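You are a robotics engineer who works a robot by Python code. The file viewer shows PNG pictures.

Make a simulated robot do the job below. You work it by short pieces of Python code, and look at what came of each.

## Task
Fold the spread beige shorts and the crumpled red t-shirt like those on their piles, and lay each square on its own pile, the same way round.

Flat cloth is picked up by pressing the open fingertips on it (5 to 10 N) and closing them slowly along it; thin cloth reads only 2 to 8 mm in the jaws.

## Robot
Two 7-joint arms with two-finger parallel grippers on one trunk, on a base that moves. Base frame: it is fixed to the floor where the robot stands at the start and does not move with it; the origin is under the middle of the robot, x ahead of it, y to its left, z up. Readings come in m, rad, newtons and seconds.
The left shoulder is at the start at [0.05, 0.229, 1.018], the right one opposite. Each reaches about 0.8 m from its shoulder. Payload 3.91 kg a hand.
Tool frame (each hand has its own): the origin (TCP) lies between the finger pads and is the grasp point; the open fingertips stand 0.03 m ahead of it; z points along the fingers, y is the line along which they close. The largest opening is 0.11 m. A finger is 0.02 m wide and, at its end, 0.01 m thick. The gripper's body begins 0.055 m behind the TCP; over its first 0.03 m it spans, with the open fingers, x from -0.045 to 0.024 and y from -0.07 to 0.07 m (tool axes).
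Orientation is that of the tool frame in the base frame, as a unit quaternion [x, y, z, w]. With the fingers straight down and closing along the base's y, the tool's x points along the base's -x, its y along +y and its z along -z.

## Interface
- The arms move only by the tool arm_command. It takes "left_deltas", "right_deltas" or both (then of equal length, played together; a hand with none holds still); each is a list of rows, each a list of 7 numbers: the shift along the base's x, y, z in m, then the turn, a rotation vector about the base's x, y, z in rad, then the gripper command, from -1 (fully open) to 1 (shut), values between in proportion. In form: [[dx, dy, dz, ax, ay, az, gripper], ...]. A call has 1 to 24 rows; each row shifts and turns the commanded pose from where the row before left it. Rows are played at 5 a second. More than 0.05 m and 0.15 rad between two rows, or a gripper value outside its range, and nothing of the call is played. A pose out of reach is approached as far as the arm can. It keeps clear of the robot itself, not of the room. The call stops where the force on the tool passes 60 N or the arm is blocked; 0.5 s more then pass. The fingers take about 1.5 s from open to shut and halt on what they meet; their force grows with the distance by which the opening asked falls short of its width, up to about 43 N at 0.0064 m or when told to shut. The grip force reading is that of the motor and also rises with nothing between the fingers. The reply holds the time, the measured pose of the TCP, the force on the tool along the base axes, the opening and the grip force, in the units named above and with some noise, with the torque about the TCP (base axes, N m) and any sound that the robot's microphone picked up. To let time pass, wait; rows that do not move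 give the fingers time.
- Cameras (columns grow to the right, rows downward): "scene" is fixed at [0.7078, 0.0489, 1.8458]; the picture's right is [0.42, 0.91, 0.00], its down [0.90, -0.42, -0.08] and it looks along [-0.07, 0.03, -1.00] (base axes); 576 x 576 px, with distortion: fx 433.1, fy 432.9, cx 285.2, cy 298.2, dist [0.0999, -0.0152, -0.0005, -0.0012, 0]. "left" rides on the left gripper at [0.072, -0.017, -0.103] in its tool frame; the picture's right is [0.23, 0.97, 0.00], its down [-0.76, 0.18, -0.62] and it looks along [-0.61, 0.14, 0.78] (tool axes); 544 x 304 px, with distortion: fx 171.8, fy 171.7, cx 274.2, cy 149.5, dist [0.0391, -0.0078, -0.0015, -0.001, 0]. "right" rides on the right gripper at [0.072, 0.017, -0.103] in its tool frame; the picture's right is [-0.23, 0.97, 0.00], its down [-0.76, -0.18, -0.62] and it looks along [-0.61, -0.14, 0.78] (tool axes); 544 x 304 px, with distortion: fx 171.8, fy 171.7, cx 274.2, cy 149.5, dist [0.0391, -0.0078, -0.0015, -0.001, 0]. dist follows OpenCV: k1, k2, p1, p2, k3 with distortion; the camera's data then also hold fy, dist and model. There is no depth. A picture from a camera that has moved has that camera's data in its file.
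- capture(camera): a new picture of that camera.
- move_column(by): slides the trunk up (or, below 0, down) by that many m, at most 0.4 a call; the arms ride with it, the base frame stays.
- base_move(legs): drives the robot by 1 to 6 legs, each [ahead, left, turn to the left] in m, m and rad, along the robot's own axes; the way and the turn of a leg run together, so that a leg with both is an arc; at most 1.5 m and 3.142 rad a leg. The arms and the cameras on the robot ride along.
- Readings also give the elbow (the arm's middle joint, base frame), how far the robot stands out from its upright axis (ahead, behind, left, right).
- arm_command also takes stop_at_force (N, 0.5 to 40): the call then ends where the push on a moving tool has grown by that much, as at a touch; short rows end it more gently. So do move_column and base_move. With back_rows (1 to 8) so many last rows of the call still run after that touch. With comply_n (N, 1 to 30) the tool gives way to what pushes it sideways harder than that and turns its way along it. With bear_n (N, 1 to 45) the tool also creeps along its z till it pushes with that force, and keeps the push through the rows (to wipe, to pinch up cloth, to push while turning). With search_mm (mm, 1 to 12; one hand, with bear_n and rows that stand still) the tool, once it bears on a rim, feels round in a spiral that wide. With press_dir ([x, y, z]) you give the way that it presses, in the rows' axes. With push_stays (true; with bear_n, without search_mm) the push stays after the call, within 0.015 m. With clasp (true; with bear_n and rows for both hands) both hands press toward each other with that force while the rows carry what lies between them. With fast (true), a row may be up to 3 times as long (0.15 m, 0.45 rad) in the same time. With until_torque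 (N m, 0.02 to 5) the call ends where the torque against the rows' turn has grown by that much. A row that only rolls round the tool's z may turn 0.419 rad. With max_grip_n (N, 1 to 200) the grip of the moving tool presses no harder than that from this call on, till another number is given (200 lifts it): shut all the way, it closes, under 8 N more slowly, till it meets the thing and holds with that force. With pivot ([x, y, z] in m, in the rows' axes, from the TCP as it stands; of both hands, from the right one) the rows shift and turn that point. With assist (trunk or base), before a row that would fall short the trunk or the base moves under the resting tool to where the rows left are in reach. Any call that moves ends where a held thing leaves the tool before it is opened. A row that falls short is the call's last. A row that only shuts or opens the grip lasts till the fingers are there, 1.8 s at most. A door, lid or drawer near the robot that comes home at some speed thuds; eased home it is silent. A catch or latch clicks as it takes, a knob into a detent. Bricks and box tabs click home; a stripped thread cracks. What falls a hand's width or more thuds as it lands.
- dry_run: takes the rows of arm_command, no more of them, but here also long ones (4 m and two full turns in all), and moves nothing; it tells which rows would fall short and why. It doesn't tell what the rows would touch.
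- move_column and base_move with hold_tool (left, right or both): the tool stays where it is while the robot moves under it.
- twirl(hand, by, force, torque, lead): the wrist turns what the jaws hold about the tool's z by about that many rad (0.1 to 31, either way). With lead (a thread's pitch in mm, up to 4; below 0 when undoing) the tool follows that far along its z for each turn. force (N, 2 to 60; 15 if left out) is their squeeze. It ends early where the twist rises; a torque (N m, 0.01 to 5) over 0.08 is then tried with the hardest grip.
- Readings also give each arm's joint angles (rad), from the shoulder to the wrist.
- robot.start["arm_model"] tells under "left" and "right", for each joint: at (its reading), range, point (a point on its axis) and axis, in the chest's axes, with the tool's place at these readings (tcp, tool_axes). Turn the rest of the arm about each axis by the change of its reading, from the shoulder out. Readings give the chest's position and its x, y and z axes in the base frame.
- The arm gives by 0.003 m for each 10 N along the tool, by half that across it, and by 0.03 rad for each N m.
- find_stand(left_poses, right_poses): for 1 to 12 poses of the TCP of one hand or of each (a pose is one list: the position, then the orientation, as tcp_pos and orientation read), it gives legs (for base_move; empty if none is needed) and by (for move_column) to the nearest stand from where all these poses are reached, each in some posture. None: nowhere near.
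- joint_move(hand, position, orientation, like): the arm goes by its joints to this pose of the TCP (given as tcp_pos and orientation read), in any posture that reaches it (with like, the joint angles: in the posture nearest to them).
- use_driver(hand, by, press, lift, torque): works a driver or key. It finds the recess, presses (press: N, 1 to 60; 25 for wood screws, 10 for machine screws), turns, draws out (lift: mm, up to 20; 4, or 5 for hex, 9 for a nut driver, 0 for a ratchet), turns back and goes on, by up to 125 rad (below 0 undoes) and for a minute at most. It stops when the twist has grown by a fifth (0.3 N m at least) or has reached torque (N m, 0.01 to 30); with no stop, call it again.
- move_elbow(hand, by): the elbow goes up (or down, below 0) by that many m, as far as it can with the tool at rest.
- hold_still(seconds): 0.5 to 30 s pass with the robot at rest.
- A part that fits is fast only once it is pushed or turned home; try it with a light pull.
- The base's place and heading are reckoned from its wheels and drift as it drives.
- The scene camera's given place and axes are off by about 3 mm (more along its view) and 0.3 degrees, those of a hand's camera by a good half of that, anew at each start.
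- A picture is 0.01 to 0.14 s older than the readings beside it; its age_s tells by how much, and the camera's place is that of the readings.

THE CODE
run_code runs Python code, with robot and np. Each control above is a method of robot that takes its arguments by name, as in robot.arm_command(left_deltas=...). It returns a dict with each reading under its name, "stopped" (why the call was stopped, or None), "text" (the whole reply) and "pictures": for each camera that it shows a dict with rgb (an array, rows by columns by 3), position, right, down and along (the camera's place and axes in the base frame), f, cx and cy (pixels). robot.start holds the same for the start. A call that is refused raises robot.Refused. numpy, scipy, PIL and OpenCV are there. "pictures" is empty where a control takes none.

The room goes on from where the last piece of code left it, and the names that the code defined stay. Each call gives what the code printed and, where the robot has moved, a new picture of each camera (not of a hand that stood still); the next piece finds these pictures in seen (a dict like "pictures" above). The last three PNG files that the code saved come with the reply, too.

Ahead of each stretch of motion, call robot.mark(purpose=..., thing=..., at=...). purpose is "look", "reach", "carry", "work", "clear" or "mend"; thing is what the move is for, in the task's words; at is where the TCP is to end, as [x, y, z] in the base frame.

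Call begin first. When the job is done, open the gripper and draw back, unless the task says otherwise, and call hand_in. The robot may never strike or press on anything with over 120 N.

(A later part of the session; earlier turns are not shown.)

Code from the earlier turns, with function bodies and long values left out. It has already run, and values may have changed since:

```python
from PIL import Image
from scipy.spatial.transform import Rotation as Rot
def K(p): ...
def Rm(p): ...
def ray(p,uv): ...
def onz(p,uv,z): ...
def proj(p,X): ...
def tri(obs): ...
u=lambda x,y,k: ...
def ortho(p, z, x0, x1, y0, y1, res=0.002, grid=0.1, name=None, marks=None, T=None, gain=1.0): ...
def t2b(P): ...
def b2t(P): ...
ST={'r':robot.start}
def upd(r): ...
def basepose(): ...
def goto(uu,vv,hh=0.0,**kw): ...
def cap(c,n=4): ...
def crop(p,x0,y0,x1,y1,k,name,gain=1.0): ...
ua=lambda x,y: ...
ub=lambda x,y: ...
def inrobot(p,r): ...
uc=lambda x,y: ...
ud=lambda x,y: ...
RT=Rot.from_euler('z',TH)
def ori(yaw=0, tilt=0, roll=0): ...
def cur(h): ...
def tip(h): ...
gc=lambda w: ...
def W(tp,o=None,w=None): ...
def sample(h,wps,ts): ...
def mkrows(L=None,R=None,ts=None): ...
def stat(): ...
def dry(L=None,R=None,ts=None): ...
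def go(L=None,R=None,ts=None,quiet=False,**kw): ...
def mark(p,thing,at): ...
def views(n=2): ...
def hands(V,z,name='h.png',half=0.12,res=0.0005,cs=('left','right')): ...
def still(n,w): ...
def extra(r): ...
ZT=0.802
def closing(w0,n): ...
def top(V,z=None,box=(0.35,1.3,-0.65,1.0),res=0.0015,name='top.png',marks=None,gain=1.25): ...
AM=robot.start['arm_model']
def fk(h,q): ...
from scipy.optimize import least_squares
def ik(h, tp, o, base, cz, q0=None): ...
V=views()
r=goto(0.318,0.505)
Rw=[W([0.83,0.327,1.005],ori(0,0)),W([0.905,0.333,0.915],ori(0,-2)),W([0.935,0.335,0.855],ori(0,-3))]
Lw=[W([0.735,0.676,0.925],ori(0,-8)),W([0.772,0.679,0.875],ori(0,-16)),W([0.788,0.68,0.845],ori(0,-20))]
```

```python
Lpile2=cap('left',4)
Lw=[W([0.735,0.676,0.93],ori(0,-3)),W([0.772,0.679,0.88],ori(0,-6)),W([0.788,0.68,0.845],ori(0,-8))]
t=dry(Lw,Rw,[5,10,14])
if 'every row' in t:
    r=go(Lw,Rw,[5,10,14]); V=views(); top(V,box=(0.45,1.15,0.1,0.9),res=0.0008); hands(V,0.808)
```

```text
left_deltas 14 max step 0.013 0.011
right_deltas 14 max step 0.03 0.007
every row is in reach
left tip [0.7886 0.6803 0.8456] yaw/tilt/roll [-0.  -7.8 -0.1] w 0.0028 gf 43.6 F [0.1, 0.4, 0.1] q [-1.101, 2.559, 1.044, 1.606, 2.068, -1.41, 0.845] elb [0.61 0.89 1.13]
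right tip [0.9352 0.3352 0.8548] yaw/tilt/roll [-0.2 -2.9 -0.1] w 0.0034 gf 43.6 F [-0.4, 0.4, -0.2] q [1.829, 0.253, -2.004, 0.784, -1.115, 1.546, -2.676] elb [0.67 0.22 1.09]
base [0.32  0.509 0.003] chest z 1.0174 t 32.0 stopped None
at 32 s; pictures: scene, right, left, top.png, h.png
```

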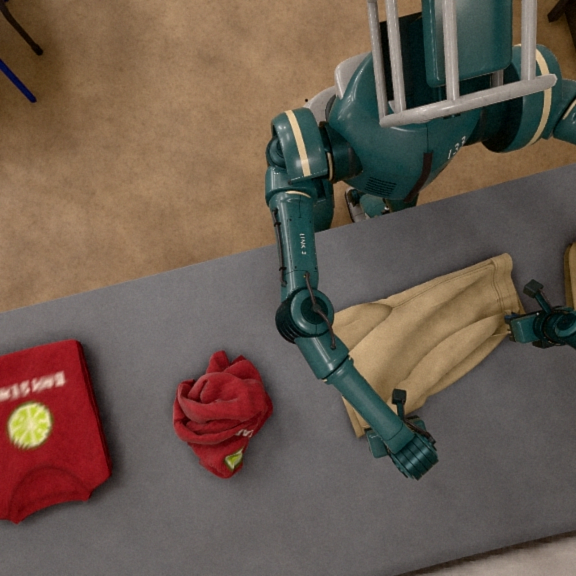

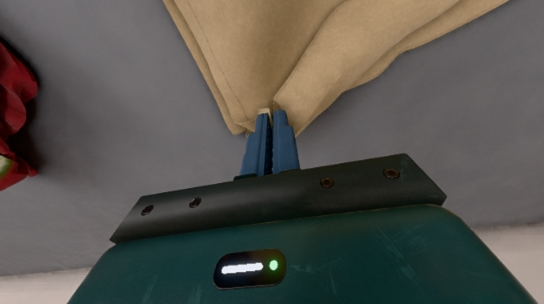

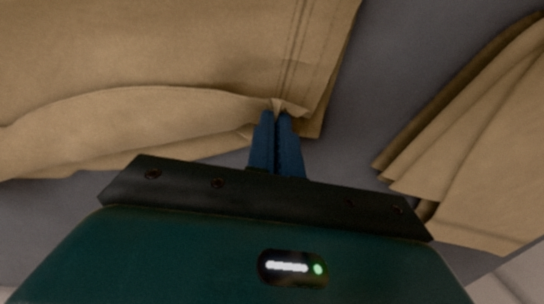

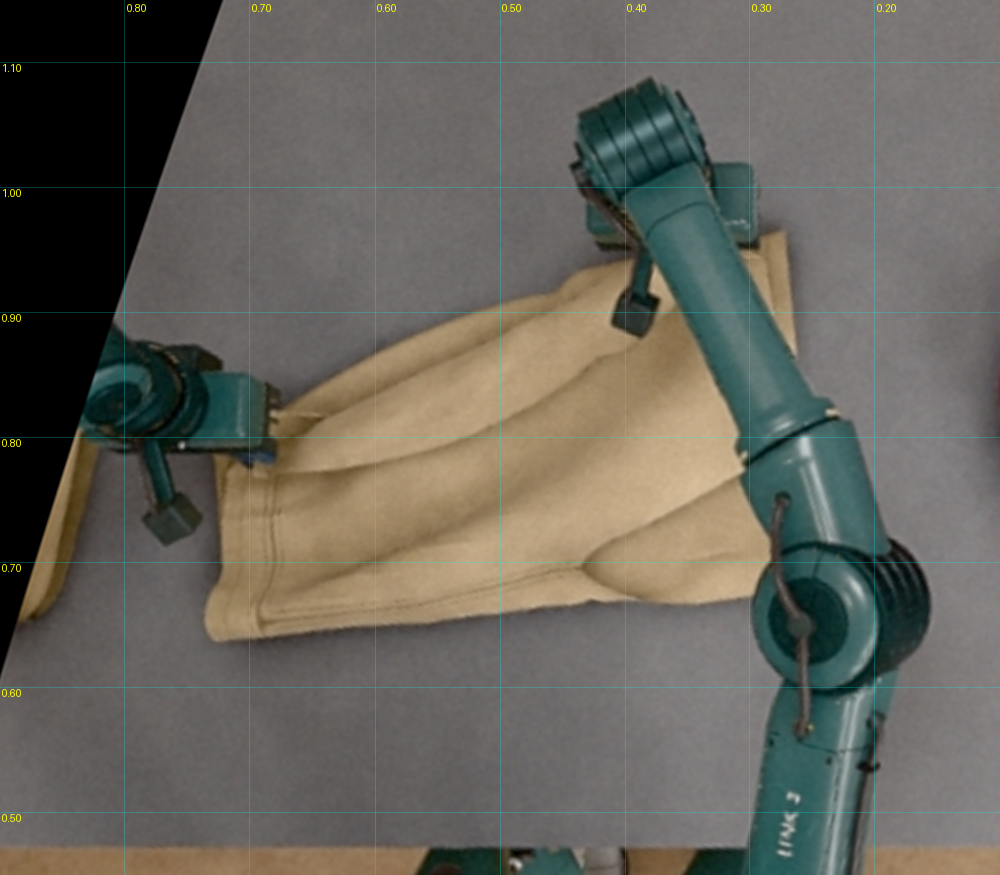

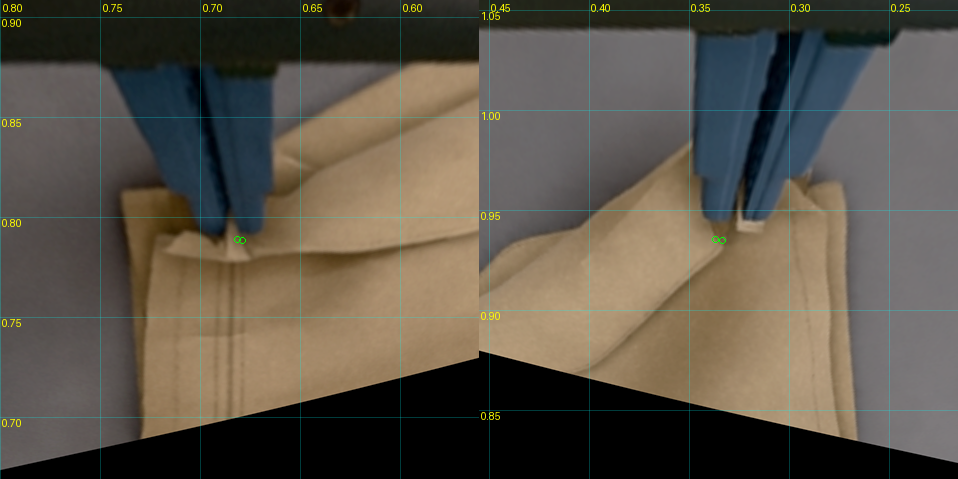

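```python
mark("mend","beige shorts",[0.885,0.335,0.835])
Rw=[W([0.875,0.333,0.95]),W([0.795,0.33,1.00]),W([0.845,0.333,0.925]),W([0.882,0.335,0.84],ori(0,-12))]
Lw=[W([0.748,0.679,0.895]),W([0.705,0.678,0.915]),W([0.733,0.679,0.875]),W([0.752,0.68,0.835],ori(0,-12))]
t=dry(Lw,Rw,[4,8,12,16])
if 'every row' in t:
    r=go(Lw,Rw,[4,8,12,16]); V=views(); top(V,box=(0.45,1.15,0.1,0.9),res=0.0008); hands(V,0.808)
```

```text
left_deltas 16 max step 0.018 0.018
right_deltas 16 max step 0.031 0.04
every row is in reach
left tip [0.7518 0.6803 0.8345] yaw/tilt/roll [ -0.1 -11.9  -0. ] w 0.0028 gf 42.7 F [0.0, 0.4, 0.2] q [-1.094, 2.522, 1.023, 1.712, 2.096, -1.405, 0.892] elb [0.61 0.9  1.13]
right tip [0.8818 0.3354 0.84  ] yaw/tilt/roll [  0.4 -12.1   0.3] w 0.0034 gf 42.9 F [0.1, 0.1, 0.1] q [1.84, 0.328, -2.026, 0.963, -1.037, 1.609, -2.606] elb [0.66 0.19 1.09]
base [0.32  0.509 0.003] chest z 1.0179 t 35.8 stopped None
at 36 s; pictures: scene, right, left, top.png, h.png
```

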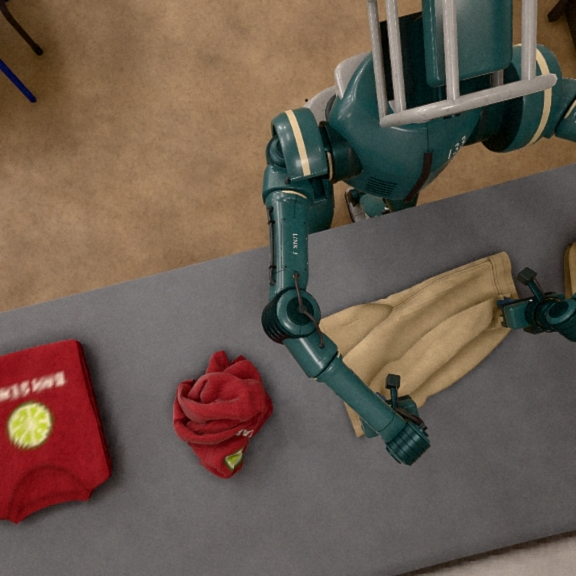

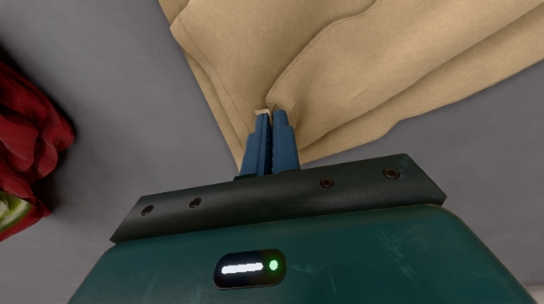

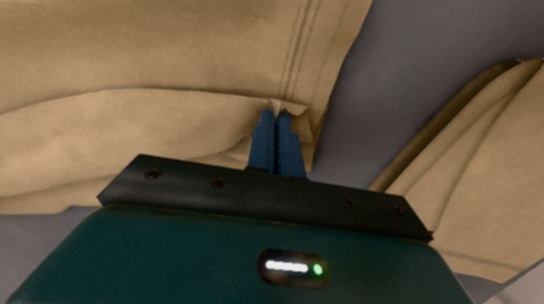

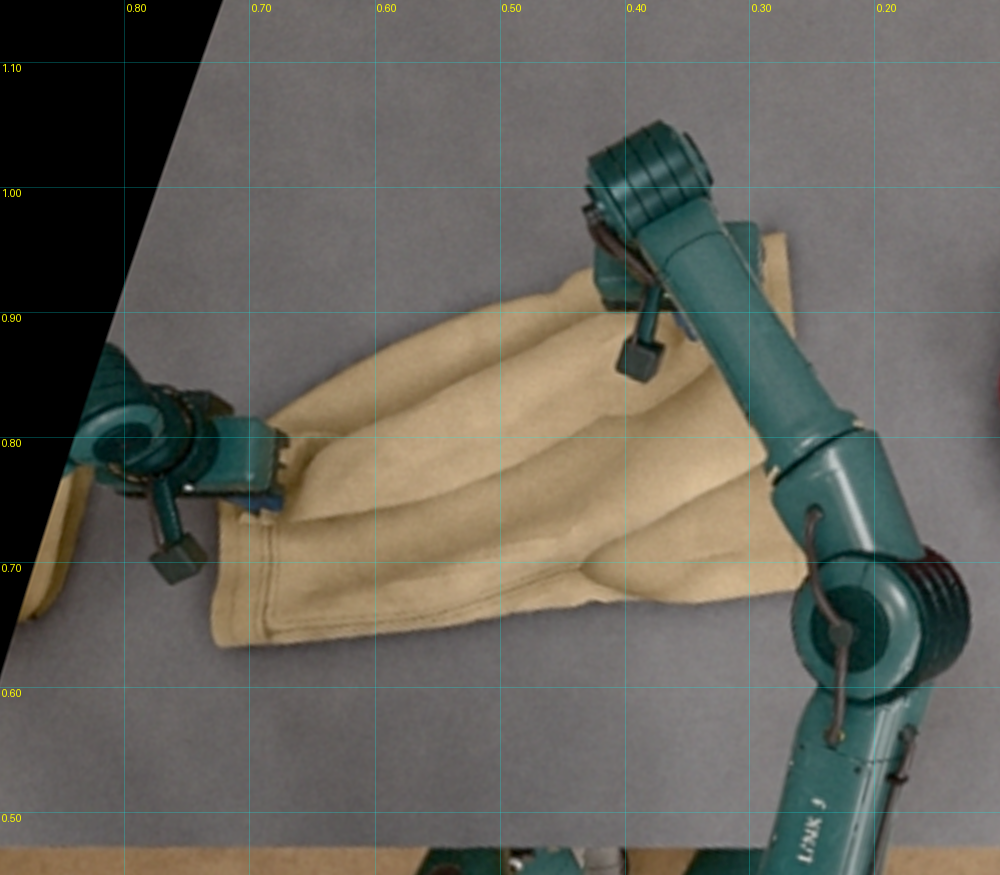

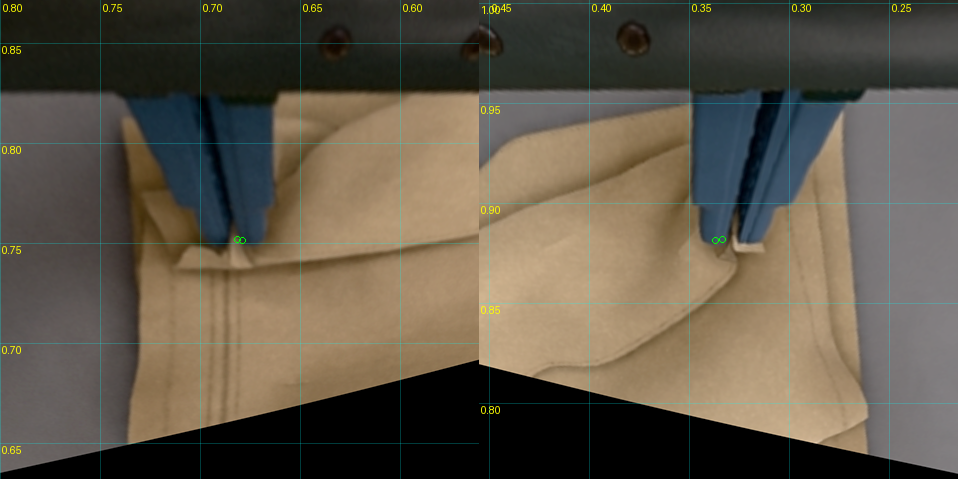

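```python
mark("mend","beige shorts",[0.595,0.32,1.065])
Rw=[W([0.85,0.332,0.95],ori(0,-8)),W([0.72,0.325,1.055],ori(0,-4)),W([0.595,0.318,1.065],ori(0,0))]
Lw=[W([0.73,0.679,0.895],ori(0,-8)),W([0.66,0.676,0.952],ori(0,-4)),W([0.585,0.672,0.952],ori(0,0))]
t=dry(Lw,Rw,[4,10,15])
if 'every row' in t:
    r=go(Lw,Rw,[4,10,15]); V=views(); top(V,box=(0.45,1.15,0.1,0.9),res=0.0008)
```

```text
left_deltas 15 max step 0.018 0.017
right_deltas 15 max step 0.031 0.018
every row is in reach
left tip [0.5849 0.6717 0.9521] yaw/tilt/roll [ 0.1 -0.5 -0. ] w 0.0028 gf 43.2 F [0.0, 0.3, -0.3] q [-0.611, 2.276, 1.208, 2.353, 2.281, -1.468, 1.33] elb [0.5  0.96 1.19]
right tip [0.5946 0.3177 1.0648] yaw/tilt/roll [-0.2 -0.3 -0.1] w 0.0034 gf 42.3 F [0.0, 0.4, -0.8] q [2.651, 0.871, -1.815, 2.056, -0.684, 1.789, -1.934] elb [0.48 0.05 1.21]
base [0.32  0.509 0.003] chest z 1.0184 t 39.3 stopped None
at 40 s; pictures: scene, right, left, top.png
```

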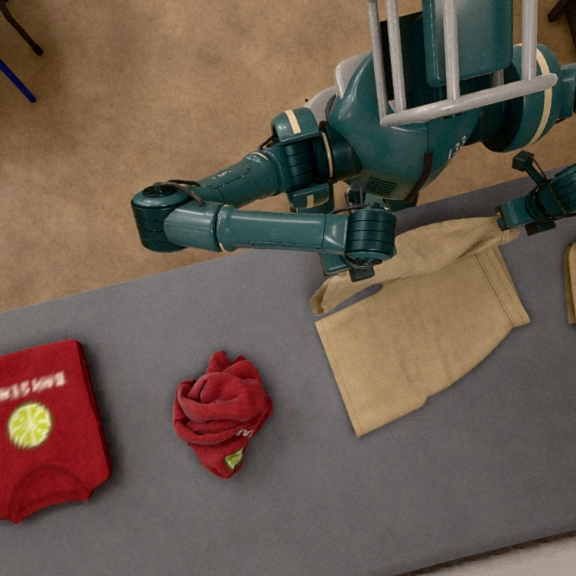

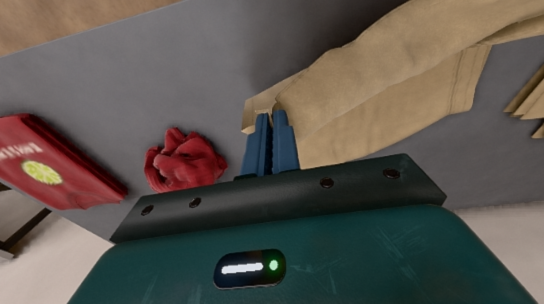

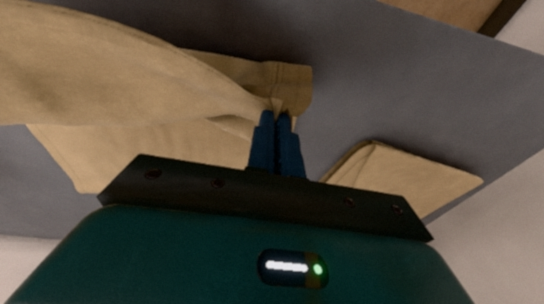

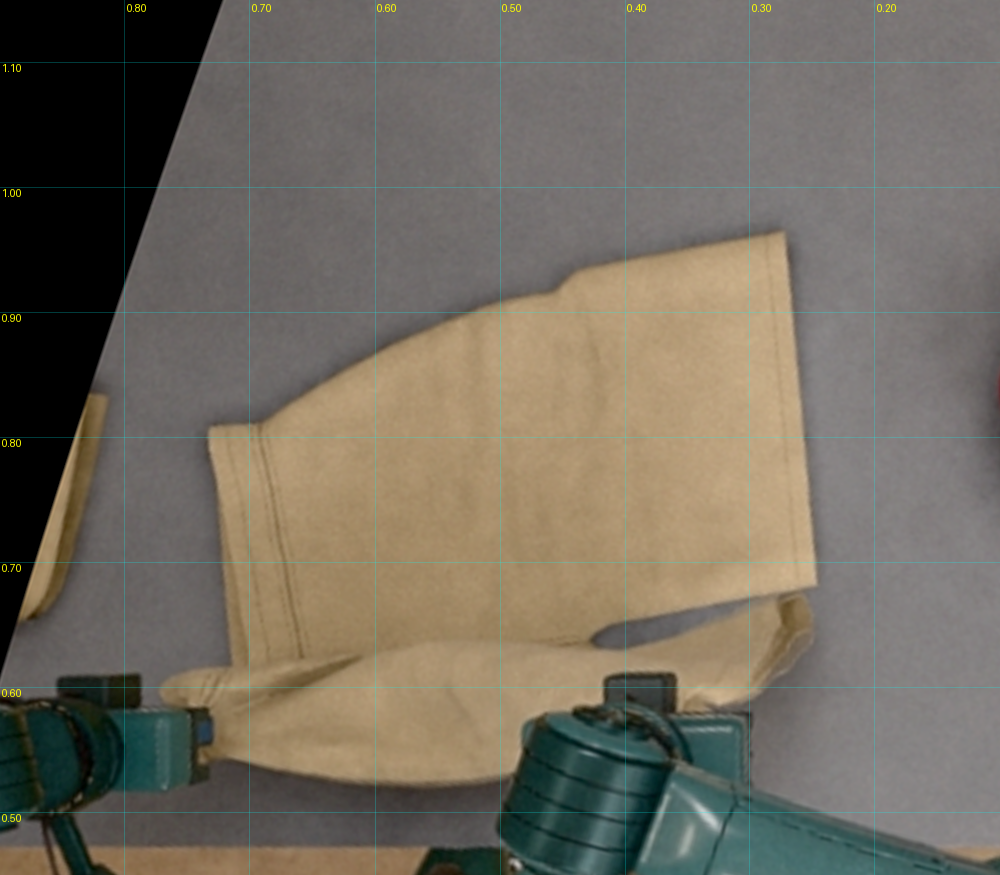

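```python
mark("work","beige shorts",[0.868,0.333,0.857])
Rw=[W([0.695,0.322,1.035],ori(0,-5)),W([0.795,0.328,0.957],ori(0,-12)),W([0.868,0.333,0.857],ori(0,-20))]
Lw=[W([0.655,0.675,0.932],ori(0,-5)),W([0.712,0.678,0.892],ori(0,-10)),W([0.745,0.68,0.847],ori(0,-15))]
t=dry(Lw,Rw,[5,10,16])
if 'every row' in t:
    r=go(Lw,Rw,[5,10,16]); V=views(); top(V,box=(0.45,1.15,0.1,0.9),res=0.0008); hands(V,0.808)
```

```text
left_deltas 16 max step 0.016 0.017
right_deltas 16 max step 0.028 0.024
every row is in reach
left tip [0.7453 0.6801 0.8467] yaw/tilt/roll [ -0.1 -14.7   0.1] w 0.0028 gf 42.6 F [0.1, 0.8, 0.1] q [-1.089, 2.531, 1.038, 1.688, 2.145, -1.466, 0.878] elb [0.61 0.9  1.13]
right tip [0.8684 0.3334 0.8566] yaw/tilt/roll [ -0.1 -19.7  -0. ] w 0.0034 gf 43.5 F [-0.3, 0.3, 0.1] q [1.833, 0.272, -2.04, 0.834, -0.956, 1.765, -2.653] elb [0.67 0.21 1.09]
base [0.32  0.509 0.003] chest z 1.0183 t 43.8 stopped None
at 44 s; pictures: scene, right, left, top.png, h.png
```

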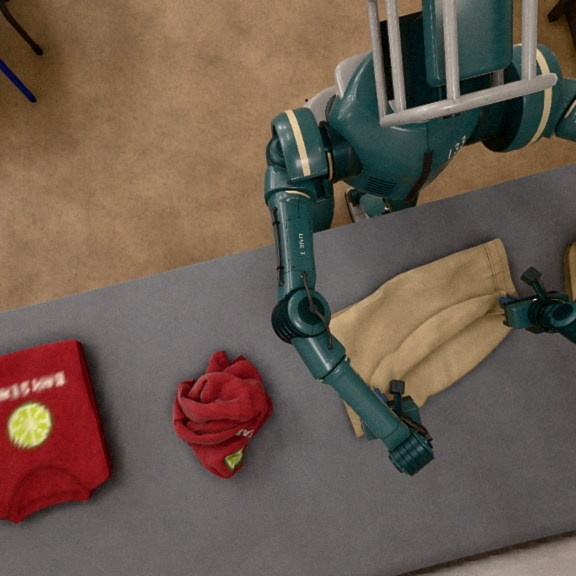

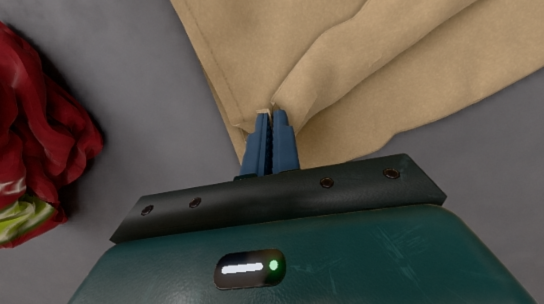

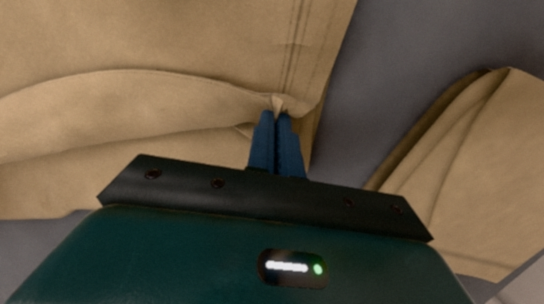

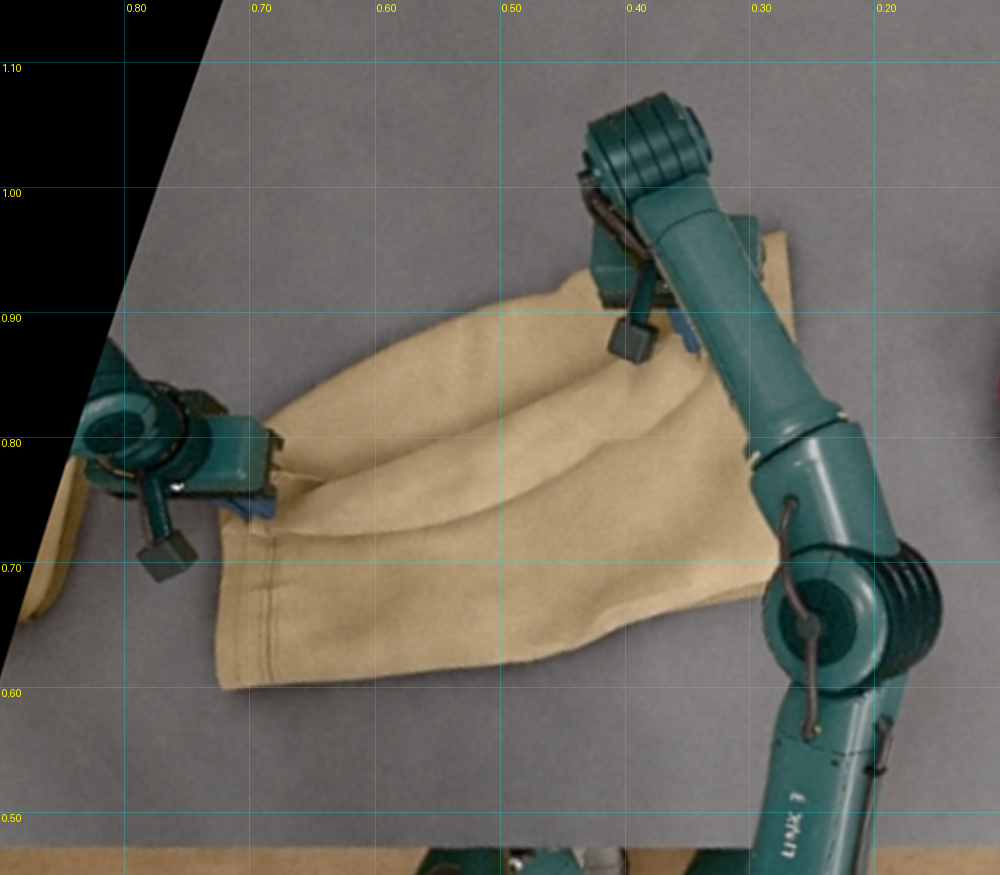

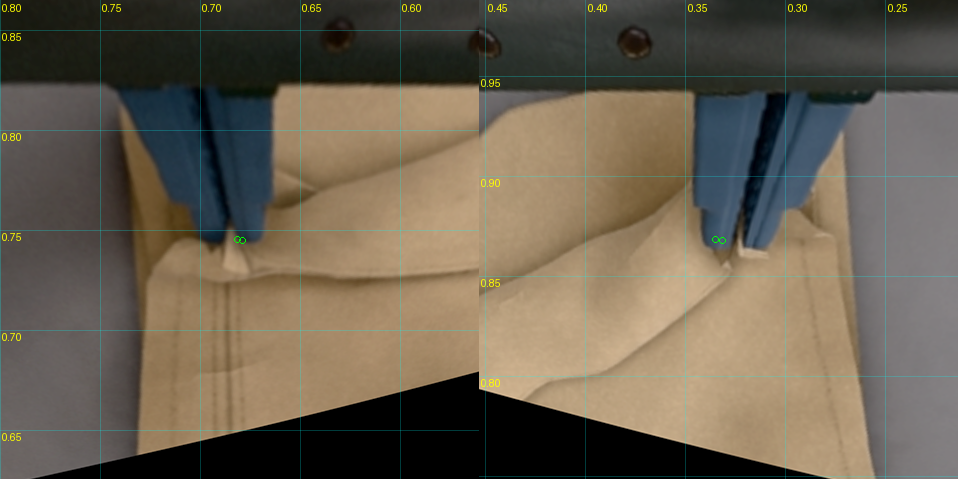

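```python
mark("clear","beige shorts",[0.90,0.33,0.95])
r=go([W([0.765,0.682,0.847]),W([0.767,0.682,0.847],None,0.04),W([0.80,0.70,0.87],ori(0,-6),0.05),W([0.78,0.74,0.97],ori(0,0),0.05)],
     [W([0.882,0.332,0.855]),W([0.884,0.332,0.855],None,0.04),W([0.925,0.325,0.88],ori(0,-6),0.05),W([0.90,0.30,0.98],ori(0,10),0.05)],[2,5,9,14])
V=views(); top(V,box=(0.45,1.15,0.1,0.9),res=0.0008)
```

```text
left tip [0.7798 0.7394 0.9702] yaw/tilt/roll [ 0.4 -0.2 -0. ] w 0.0508 gf 0.0 F [-0.1, 0.3, -0.4] q [-0.841, 2.384, 1.105, 1.646, 2.086, -1.613, 0.777] elb [0.55 0.93 1.17]
right tip [0.9001 0.2995 0.981 ] yaw/tilt/roll [ 0.2 10.2  0.2] w 0.0508 gf 0.0 F [0.1, 0.0, 0.1] q [2.183, 0.513, -2.037, 1.234, -1.133, 1.48, -2.531] elb [0.61 0.14 1.17]
base [0.32  0.509 0.003] chest z 1.0171 t 47.8 stopped None
at 48 s; pictures: scene, right, left, top.png
```

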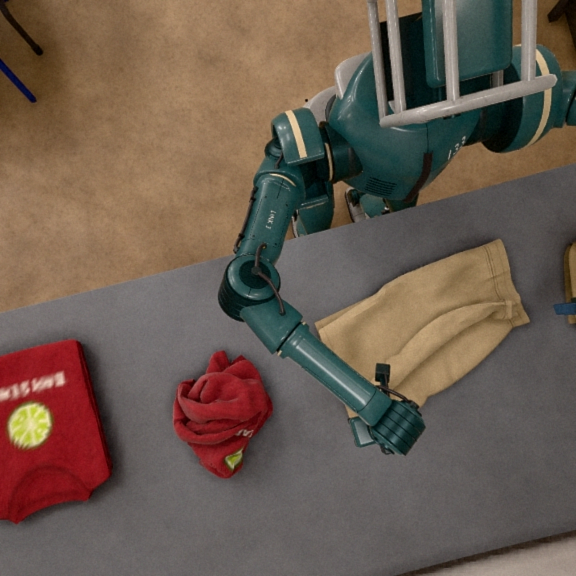

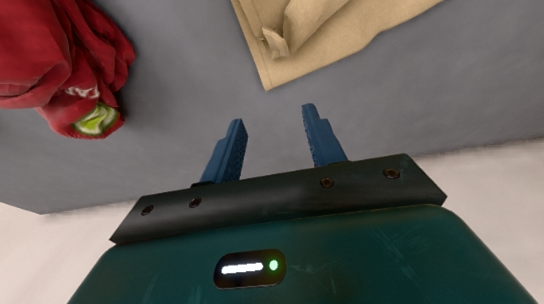

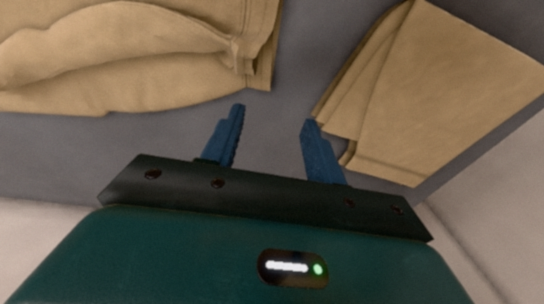

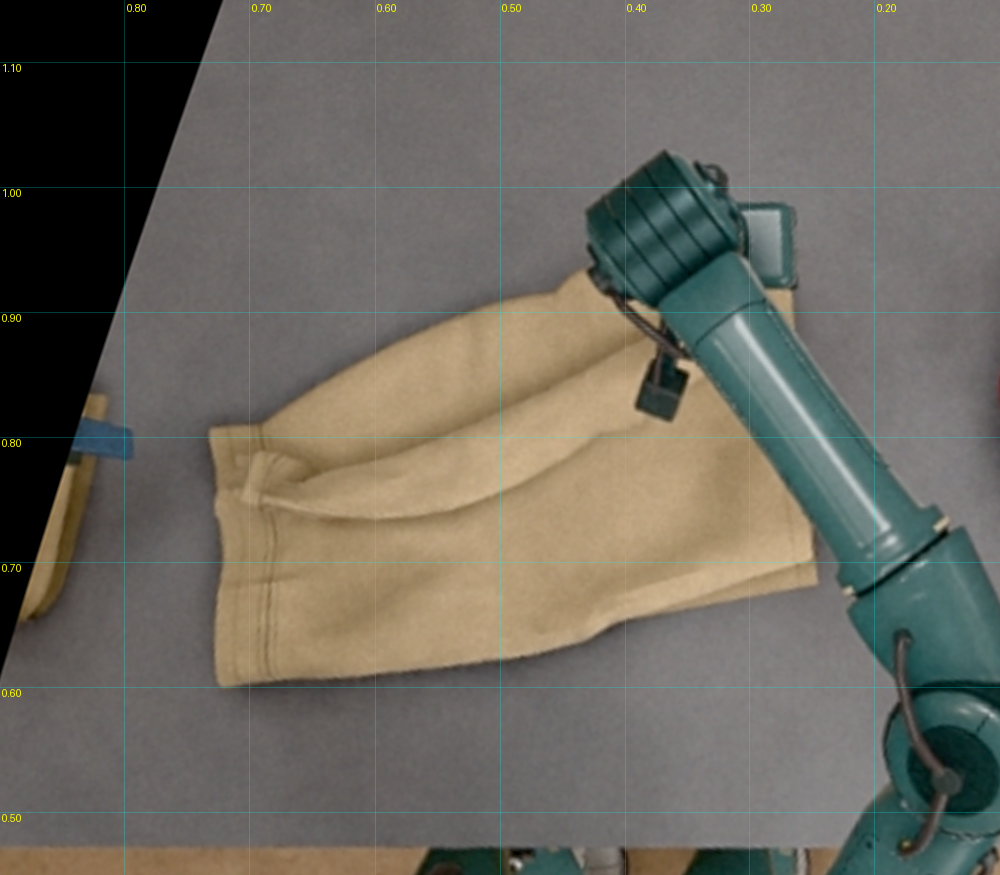

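```python
V=views(4); Lpile3=V['left']
crop(V['left'],0,0,330,130,4,'a.png');crop(V['right'],200,0,460,110,5,'b.png')
A=ortho(Lpile3,0.83,0.6,1.0,0.75,1.25,res=0.0007,T=t2b,grid=0.05,gain=1.3);B=ortho(Lpile2,0.83,0.6,1.0,0.75,1.25,res=0.0007,T=t2b,grid=0.05,gain=1.3)
Image.fromarray(np.hstack([np.array(A),np.array(B)])).save('c.png')
```

```text
at 48 s; pictures: a.png, b.png, c.png
```

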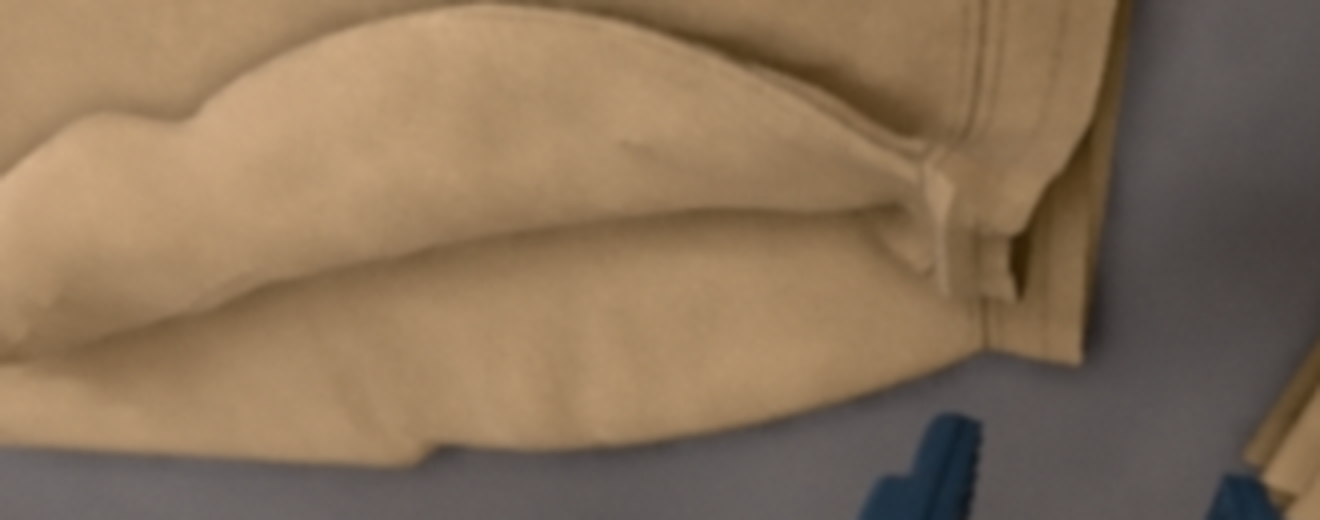

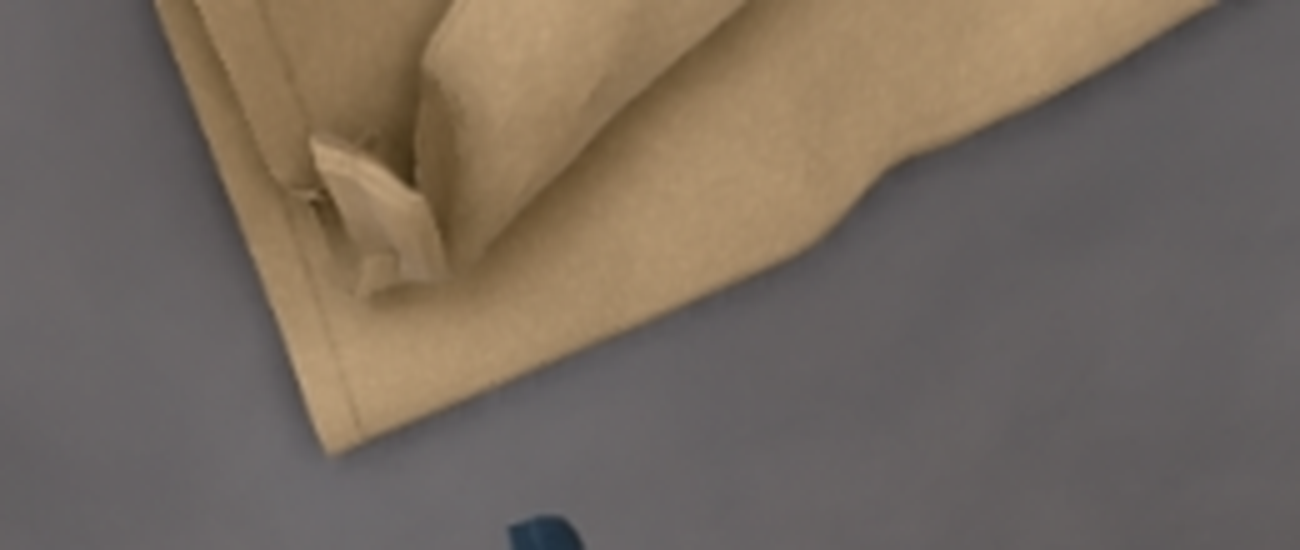

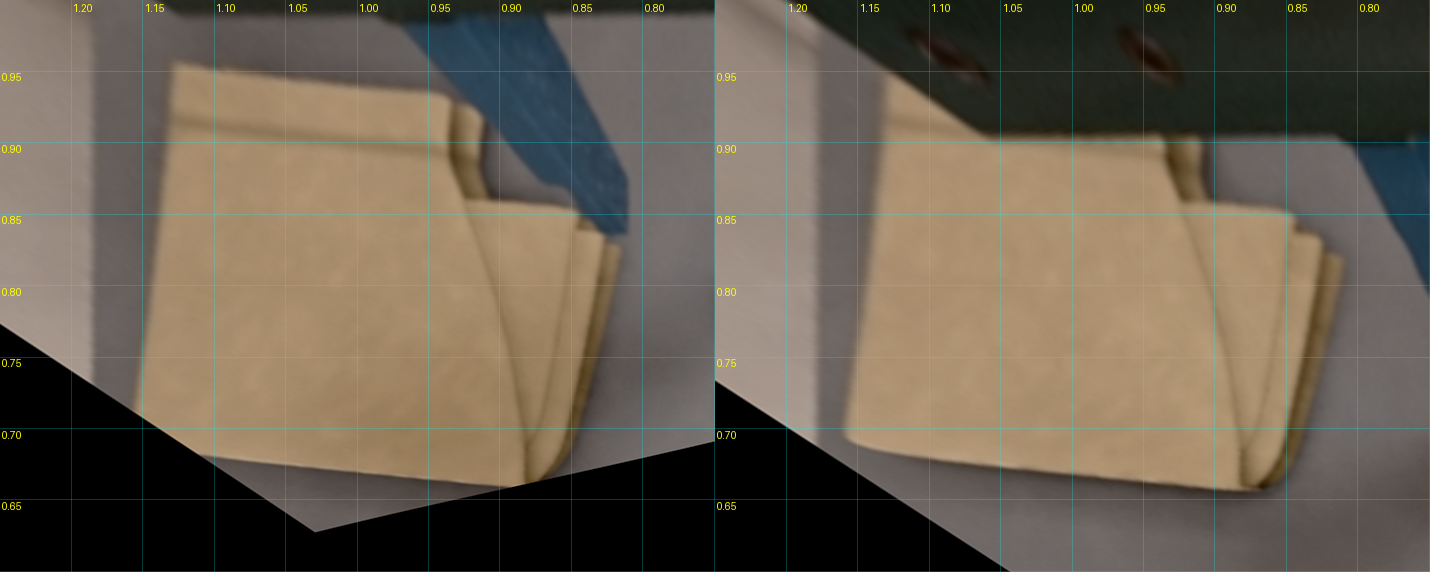

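```python
PILE_S=dict(foldL=(0.688,1.158),foldR=(0.657,0.88),waistL=(0.955,1.129),waistR=(0.932,0.935),z=0.83)
def sc(uu,vv,z=None,p=None): return proj((p or V['scene']),t2b([uu,vv,ZT+0.003 if z is None else z]))[0]
for n,o in dict(notch=[(V['scene'],sc(0.802,0.418)),(V['left'],u(187,122,4))],
                tuft=[(V['scene'],sc(0.748,0.688)),(V['left'],u(925,160,4))],
                lowcorner=[(V['scene'],sc(0.808,0.733)),(V['left'],u(1082,363,4))],
                lownotch=[(V['scene'],sc(0.917,0.455)),(V['left'],u(440,447,4)),(V['right'],(200+895/5,162/5))],
                ).items():
    X,e=tri(o); print(n,np.round(b2t(X),4),e)
print(b2t(onz(V['right'],[(200+313/5,137/5),(200+365/5,298/5),(200+425/5,60/5),(200+290/5,190/5)],0.825)))
print(b2t(onz(V['right'],[(200+330/5,457/5)],0.805)))
```

```text
notch [0.8048 0.4192 0.8023] [array([0.5, 1. ]), array([-1.1, -2.3])]
tuft [0.748  0.674  0.8342] [array([0.4, 0.7]), array([-0.1, -1.6])]
lowcorner [0.8119 0.7394 0.7968] [array([1.3, 1. ]), array([-0.4, -2. ])]
lownotch [0.9206 0.4597 0.8025] [array([2.1, 0.9]), array([-1.2, -1.5]), array([-1.8, -0. ])]
[[0.86880551 0.29739397 0.825     ]
 [0.91060507 0.30176844 0.825     ]
 [0.86006854 0.32904948 0.825     ]
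 [0.87884054 0.28798773 0.825     ]]
[0.96915766 0.27555505 0.805     ]
at 48 s; pictures: none, as the robot has not moved
```

```python
b=basepose()
q=np.array(ST['r']['left_joint angles'])
for name,q0 in dict(cur=q,nat=[q[0]+np.pi,np.pi-q[1],q[2]-np.pi,q[3],q[4],q[5],q[6]],nat2=[q[0]+np.pi,np.pi-q[1],q[2]-np.pi,q[3],q[4]-np.pi,-q[5],q[6]-np.pi]).items():
    print(name)
    qq=q0
    for tp,o in [([0.70,0.57,0.90],ori(20)),([0.70,0.57,0.81],ori(20)),([0.885,0.635,0.81],ori(20,5)),([0.66,0.47,0.81],ori(0))]:
        s_=ik('left',tp,o,b,1.018,qq); qq=s_[0]; print('  ',s_)
Lw=[W([0.71,0.60,0.90],ori(18),0.08),W([0.70,0.575,0.812],ori(18),0.08),W([0.885,0.635,0.812],ori(18,6),0.08)]
Rw=[W([0.80,0.36,0.90],ori(12),0.08),W([0.775,0.385,0.808],ori(12),0.08),W([0.955,0.425,0.809],ori(12,12),0.08)]
t=dry(Lw,Rw,[6,10,22])
```

```text
cur
   (array([-1.13,  2.55,  1.42,  2.01,  1.94, -1.42,  1.72]), 0.0197, array([0.61, 0.9 , 1.13]))
   (array([-1.13,  2.55,  1.15,  2.09,  1.81, -1.14,  1.73]), 0.0286, array([0.61, 0.9 , 1.12]))
   (array([-1.13,  2.55,  1.01,  1.64,  1.83, -1.04,  1.26]), 0.0468, array([0.61, 0.9 , 1.12]))
   (array([-1.13,  2.55,  1.21,  2.23,  1.78, -0.95,  1.54]), 0.0829, array([0.61, 0.9 , 1.13]))
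nat
   (array([ 2.28,  0.39, -2.03,  1.91,  2.16, -1.26,  1.61]), 0.0, array([0.6 , 0.84, 1.2 ]))
   (array([ 2.14,  0.34, -2.15,  1.97,  1.98, -1.06,  1.71]), 0.0, array([0.63, 0.83, 1.17]))
   (array([ 1.95,  0.32, -2.17,  1.3 ,  1.98, -1.2 ,  1.16]), 0.0, array([0.65, 0.82, 1.12]))
   (array([ 2.08,  0.06, -2.  ,  1.87,  2.  , -1.09,  1.58]), 0.0, array([0.64, 0.74, 1.16]))
nat2
   (array([ 2.28,  0.39, -2.03,  1.91, -0.98,  1.26, -1.53]), 0.0, array([0.6 , 0.84, 1.2 ]))
   (array([ 2.14,  0.34, -2.15,  1.97, -1.17,  1.06, -1.43]), 0.0, array([0.63, 0.83, 1.17]))
   (array([ 1.95,  0.32, -2.17,  1.3 , -1.16,  1.21, -1.98]), 0.0, array([0.65, 0.82, 1.12]))
   (array([ 2.08,  0.06, -2.  ,  1.87, -1.15,  1.09, -1.56]), 0.0, array([0.64, 0.74, 1.16]))
left_deltas 22 max step 0.037 0.051
right_deltas 22 max step 0.032 0.045
left hand would fall short: row 7, 8, 9, 12, 15, 17, 19, 21, 22 (row 7: joint 1, 2 at its end (1 is at the shoulder); short by 0.025 m and 0.0 rad; another posture of the arm reaches the last pose; with assist the robot looks for a place from which the rows are in reach)
at 48 s; pictures: scene
```

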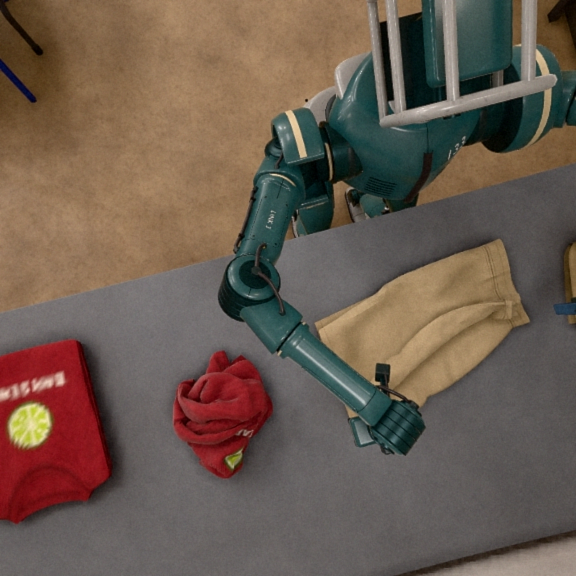

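```python
def jmove(h,tp,o,like=None):
    kw=dict(hand=h,position=[float(x) for x in t2b(np.array(tp)-o.apply([0,0,0.03]))],orientation=[float(x) for x in (RT*o).as_quat()])
    if like is not None: kw['like']=[float(x) for x in like]
    r=upd(robot.joint_move(**kw)); extra(r); return r
mark("mend","beige shorts",[0.70,0.575,0.812])
try:
    r=jmove('left',[0.72,0.63,0.95],ori(18),[2.3,0.5,-2.0,1.9,2.2,-1.35,1.5]); stat()
except robot.Refused as e: print('refused',e)
```

```text
left tip [0.7203 0.6295 0.9496] yaw/tilt/roll [18.   0.1 -0.2] w 0.0508 gf 0.1 F [0.3, 0.1, -0.3] q [2.297, 0.595, -1.955, 1.873, 2.149, -1.464, 1.442] elb [0.58 0.89 1.19]
right tip [0.9    0.2994 0.9804] yaw/tilt/roll [ 0.2 10.1  0.2] w 0.0508 gf 0.0 F [-0.1, 0.0, 0.1] q [2.182, 0.513, -2.039, 1.234, -1.133, 1.478, -2.531] elb [0.61 0.14 1.17]
base [0.32  0.509 0.003] chest z 1.0175 t 54.1 stopped None
at 54 s; pictures: scene, left
```

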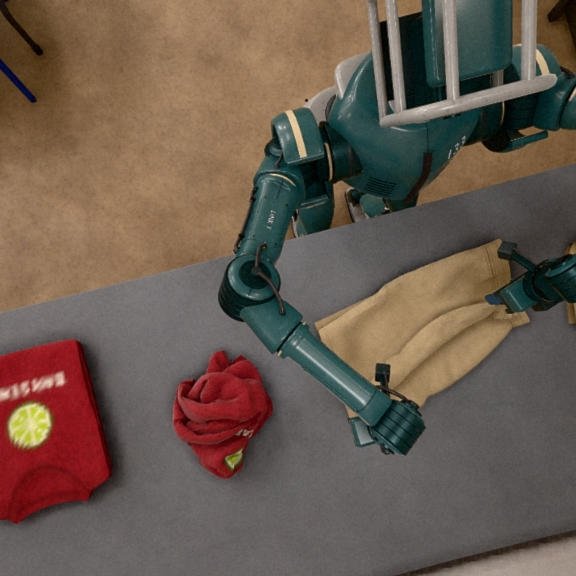

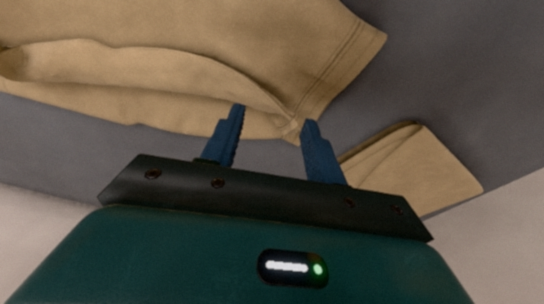

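```python
Lw=[W([0.705,0.60,0.88],ori(18),0.08),W([0.698,0.59,0.817],ori(18),0.08)]
Rw=[W([0.80,0.365,0.89],ori(12),0.08),W([0.772,0.388,0.815],ori(12),0.08)]
r=go(Lw,Rw,[5,9],quiet=True)
r=upd(robot.arm_command(left_deltas=still(7,0.08),right_deltas=still(7,0.08),bear_n=2)); extra(r); stat()
```

```text
left tip [0.6983 0.59   0.8127] yaw/tilt/roll [18.1 -0.2  0.2] w 0.0797 gf 0.0 F [0.0, 0.2, 0.4] q [2.093, 0.452, -2.098, 2.018, 1.909, -1.143, 1.677] elb [0.62 0.86 1.15]
right tip [0.7722 0.3882 0.8101] yaw/tilt/roll [12.  -0.1  0.1] w 0.0797 gf 0.0 F [0.0, 0.1, 0.1] q [2.021, 0.503, -2.11, 1.78, -1.225, 1.208, -2.241] elb [0.63 0.14 1.13]
base [0.32  0.509 0.003] chest z 1.0176 t 58.0 stopped None
at 58 s; pictures: scene, right, left
```

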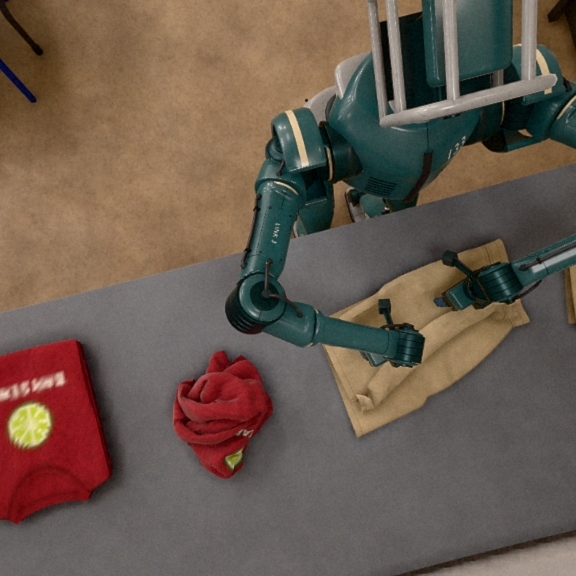

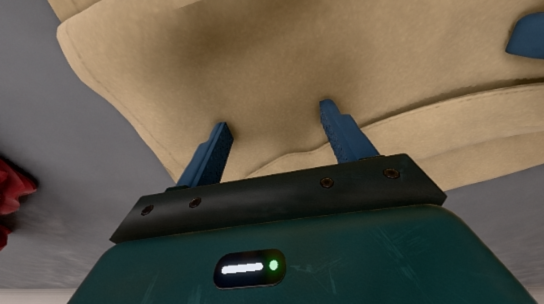

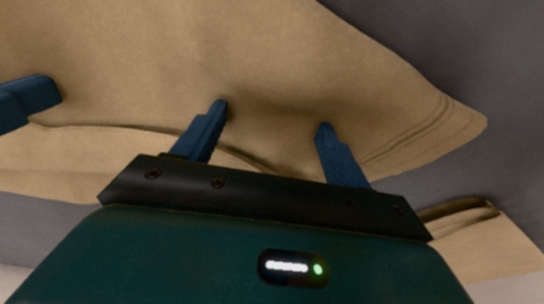

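```python
mark("mend","beige shorts",[0.955,0.425,0.81])
Lw=[W([0.80,0.622,0.812],ori(18),0.08)]
Rw=[W([0.872,0.408,0.8095],ori(12),0.08)]
r=go(Lw,Rw,[8]); V=views(); top(V,box=(0.45,1.15,0.1,0.9),res=0.0008)
```

```text
left tip [0.7993 0.6222 0.8115] yaw/tilt/roll [18.1 -0.   0. ] w 0.0797 gf 0.1 F [-0.5, 0.2, 0.0] q [1.99, 0.457, -2.1, 1.653, 1.939, -1.229, 1.342] elb [0.64 0.86 1.12]
right tip [0.8719 0.4078 0.809 ] yaw/tilt/roll [11.9 -0.3  0. ] w 0.0797 gf 0.1 F [0.1, 0.0, 0.1] q [1.866, 0.302, -2.039, 1.257, -1.171, 1.319, -2.512] elb [0.66 0.2  1.1 ]
base [0.32  0.509 0.003] chest z 1.0181 t 60.3 stopped None
at 61 s; pictures: scene, right, left, top.png
```

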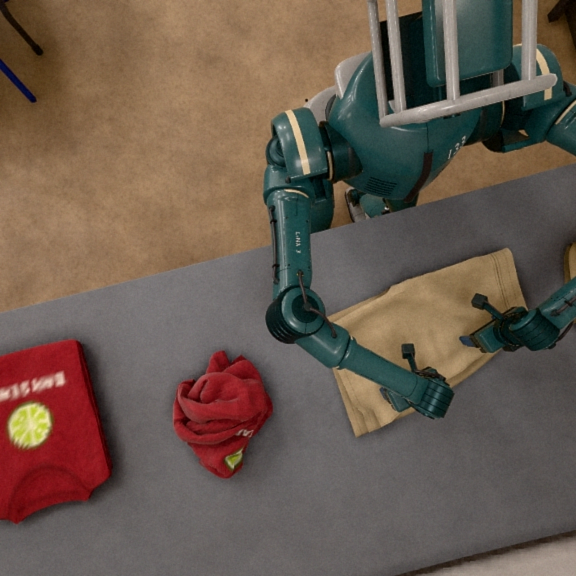

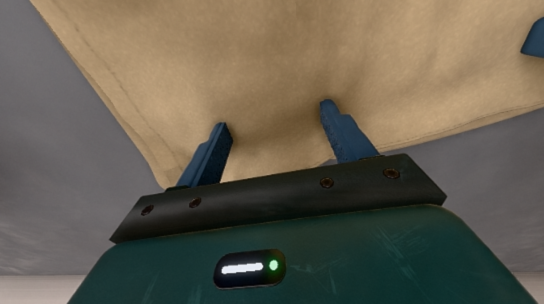

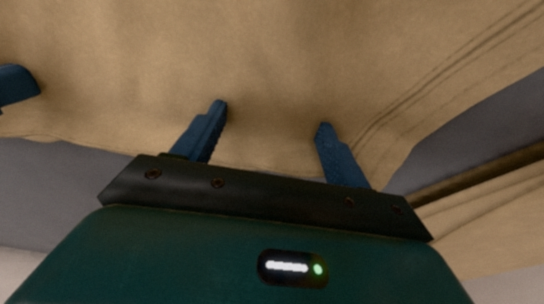

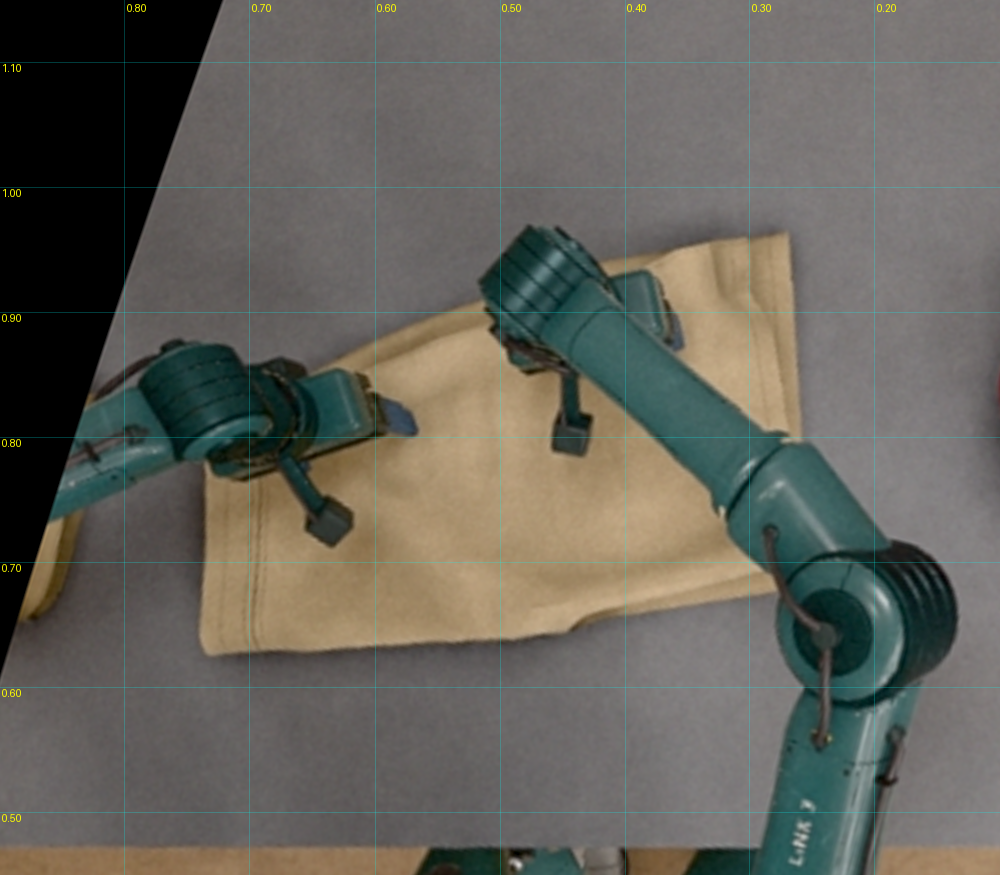

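```python
mark("reach","beige shorts",[0.89,0.478,0.85])
Rw=[W([0.925,0.315,0.810],ori(8),0.08),W([0.925,0.32,0.86],ori(6),0.07),W([0.90,0.42,0.89],ori(4),0.06),W([0.888,0.478,0.865],ori(4),0.06)]
Lw=[W([0.80,0.625,0.88],ori(14),0.08),W([0.755,0.58,0.91],ori(10),0.07),W([0.685,0.49,0.90],ori(5),0.06),W([0.665,0.462,0.865],ori(4),0.06)]
t=dry(Lw,Rw,[8,11,16,20])
if 'every row' in t:
    r=go(Lw,Rw,[8,11,16,20]); V=views(); top(V,box=(0.45,1.15,0.1,0.9),res=0.0008); hands(V,0.812,half=0.2,res=0.0007)
```

```text
left_deltas 20 max step 0.029 0.023
right_deltas 20 max step 0.027 0.012
every row is in reach
left tip [0.6646 0.4621 0.8646] yaw/tilt/roll [3.9 0.2 0.1] w 0.0592 gf 0.0 F [-0.3, 0.3, -0.1] q [2.138, 0.094, -1.895, 1.822, 2.084, -1.218, 1.604] elb [0.64 0.75 1.18]
right tip [0.8874 0.4781 0.8653] yaw/tilt/roll [ 4.   0.4 -0.2] w 0.0589 gf 0.1 F [0.0, 0.3, 0.2] q [1.906, 0.075, -1.988, 0.991, -1.082, 1.447, -2.393] elb [0.67 0.27 1.11]
base [0.32  0.509 0.003] chest z 1.0179 t 65.2 stopped None
at 65 s; pictures: scene, right, left, top.png, h.png
```

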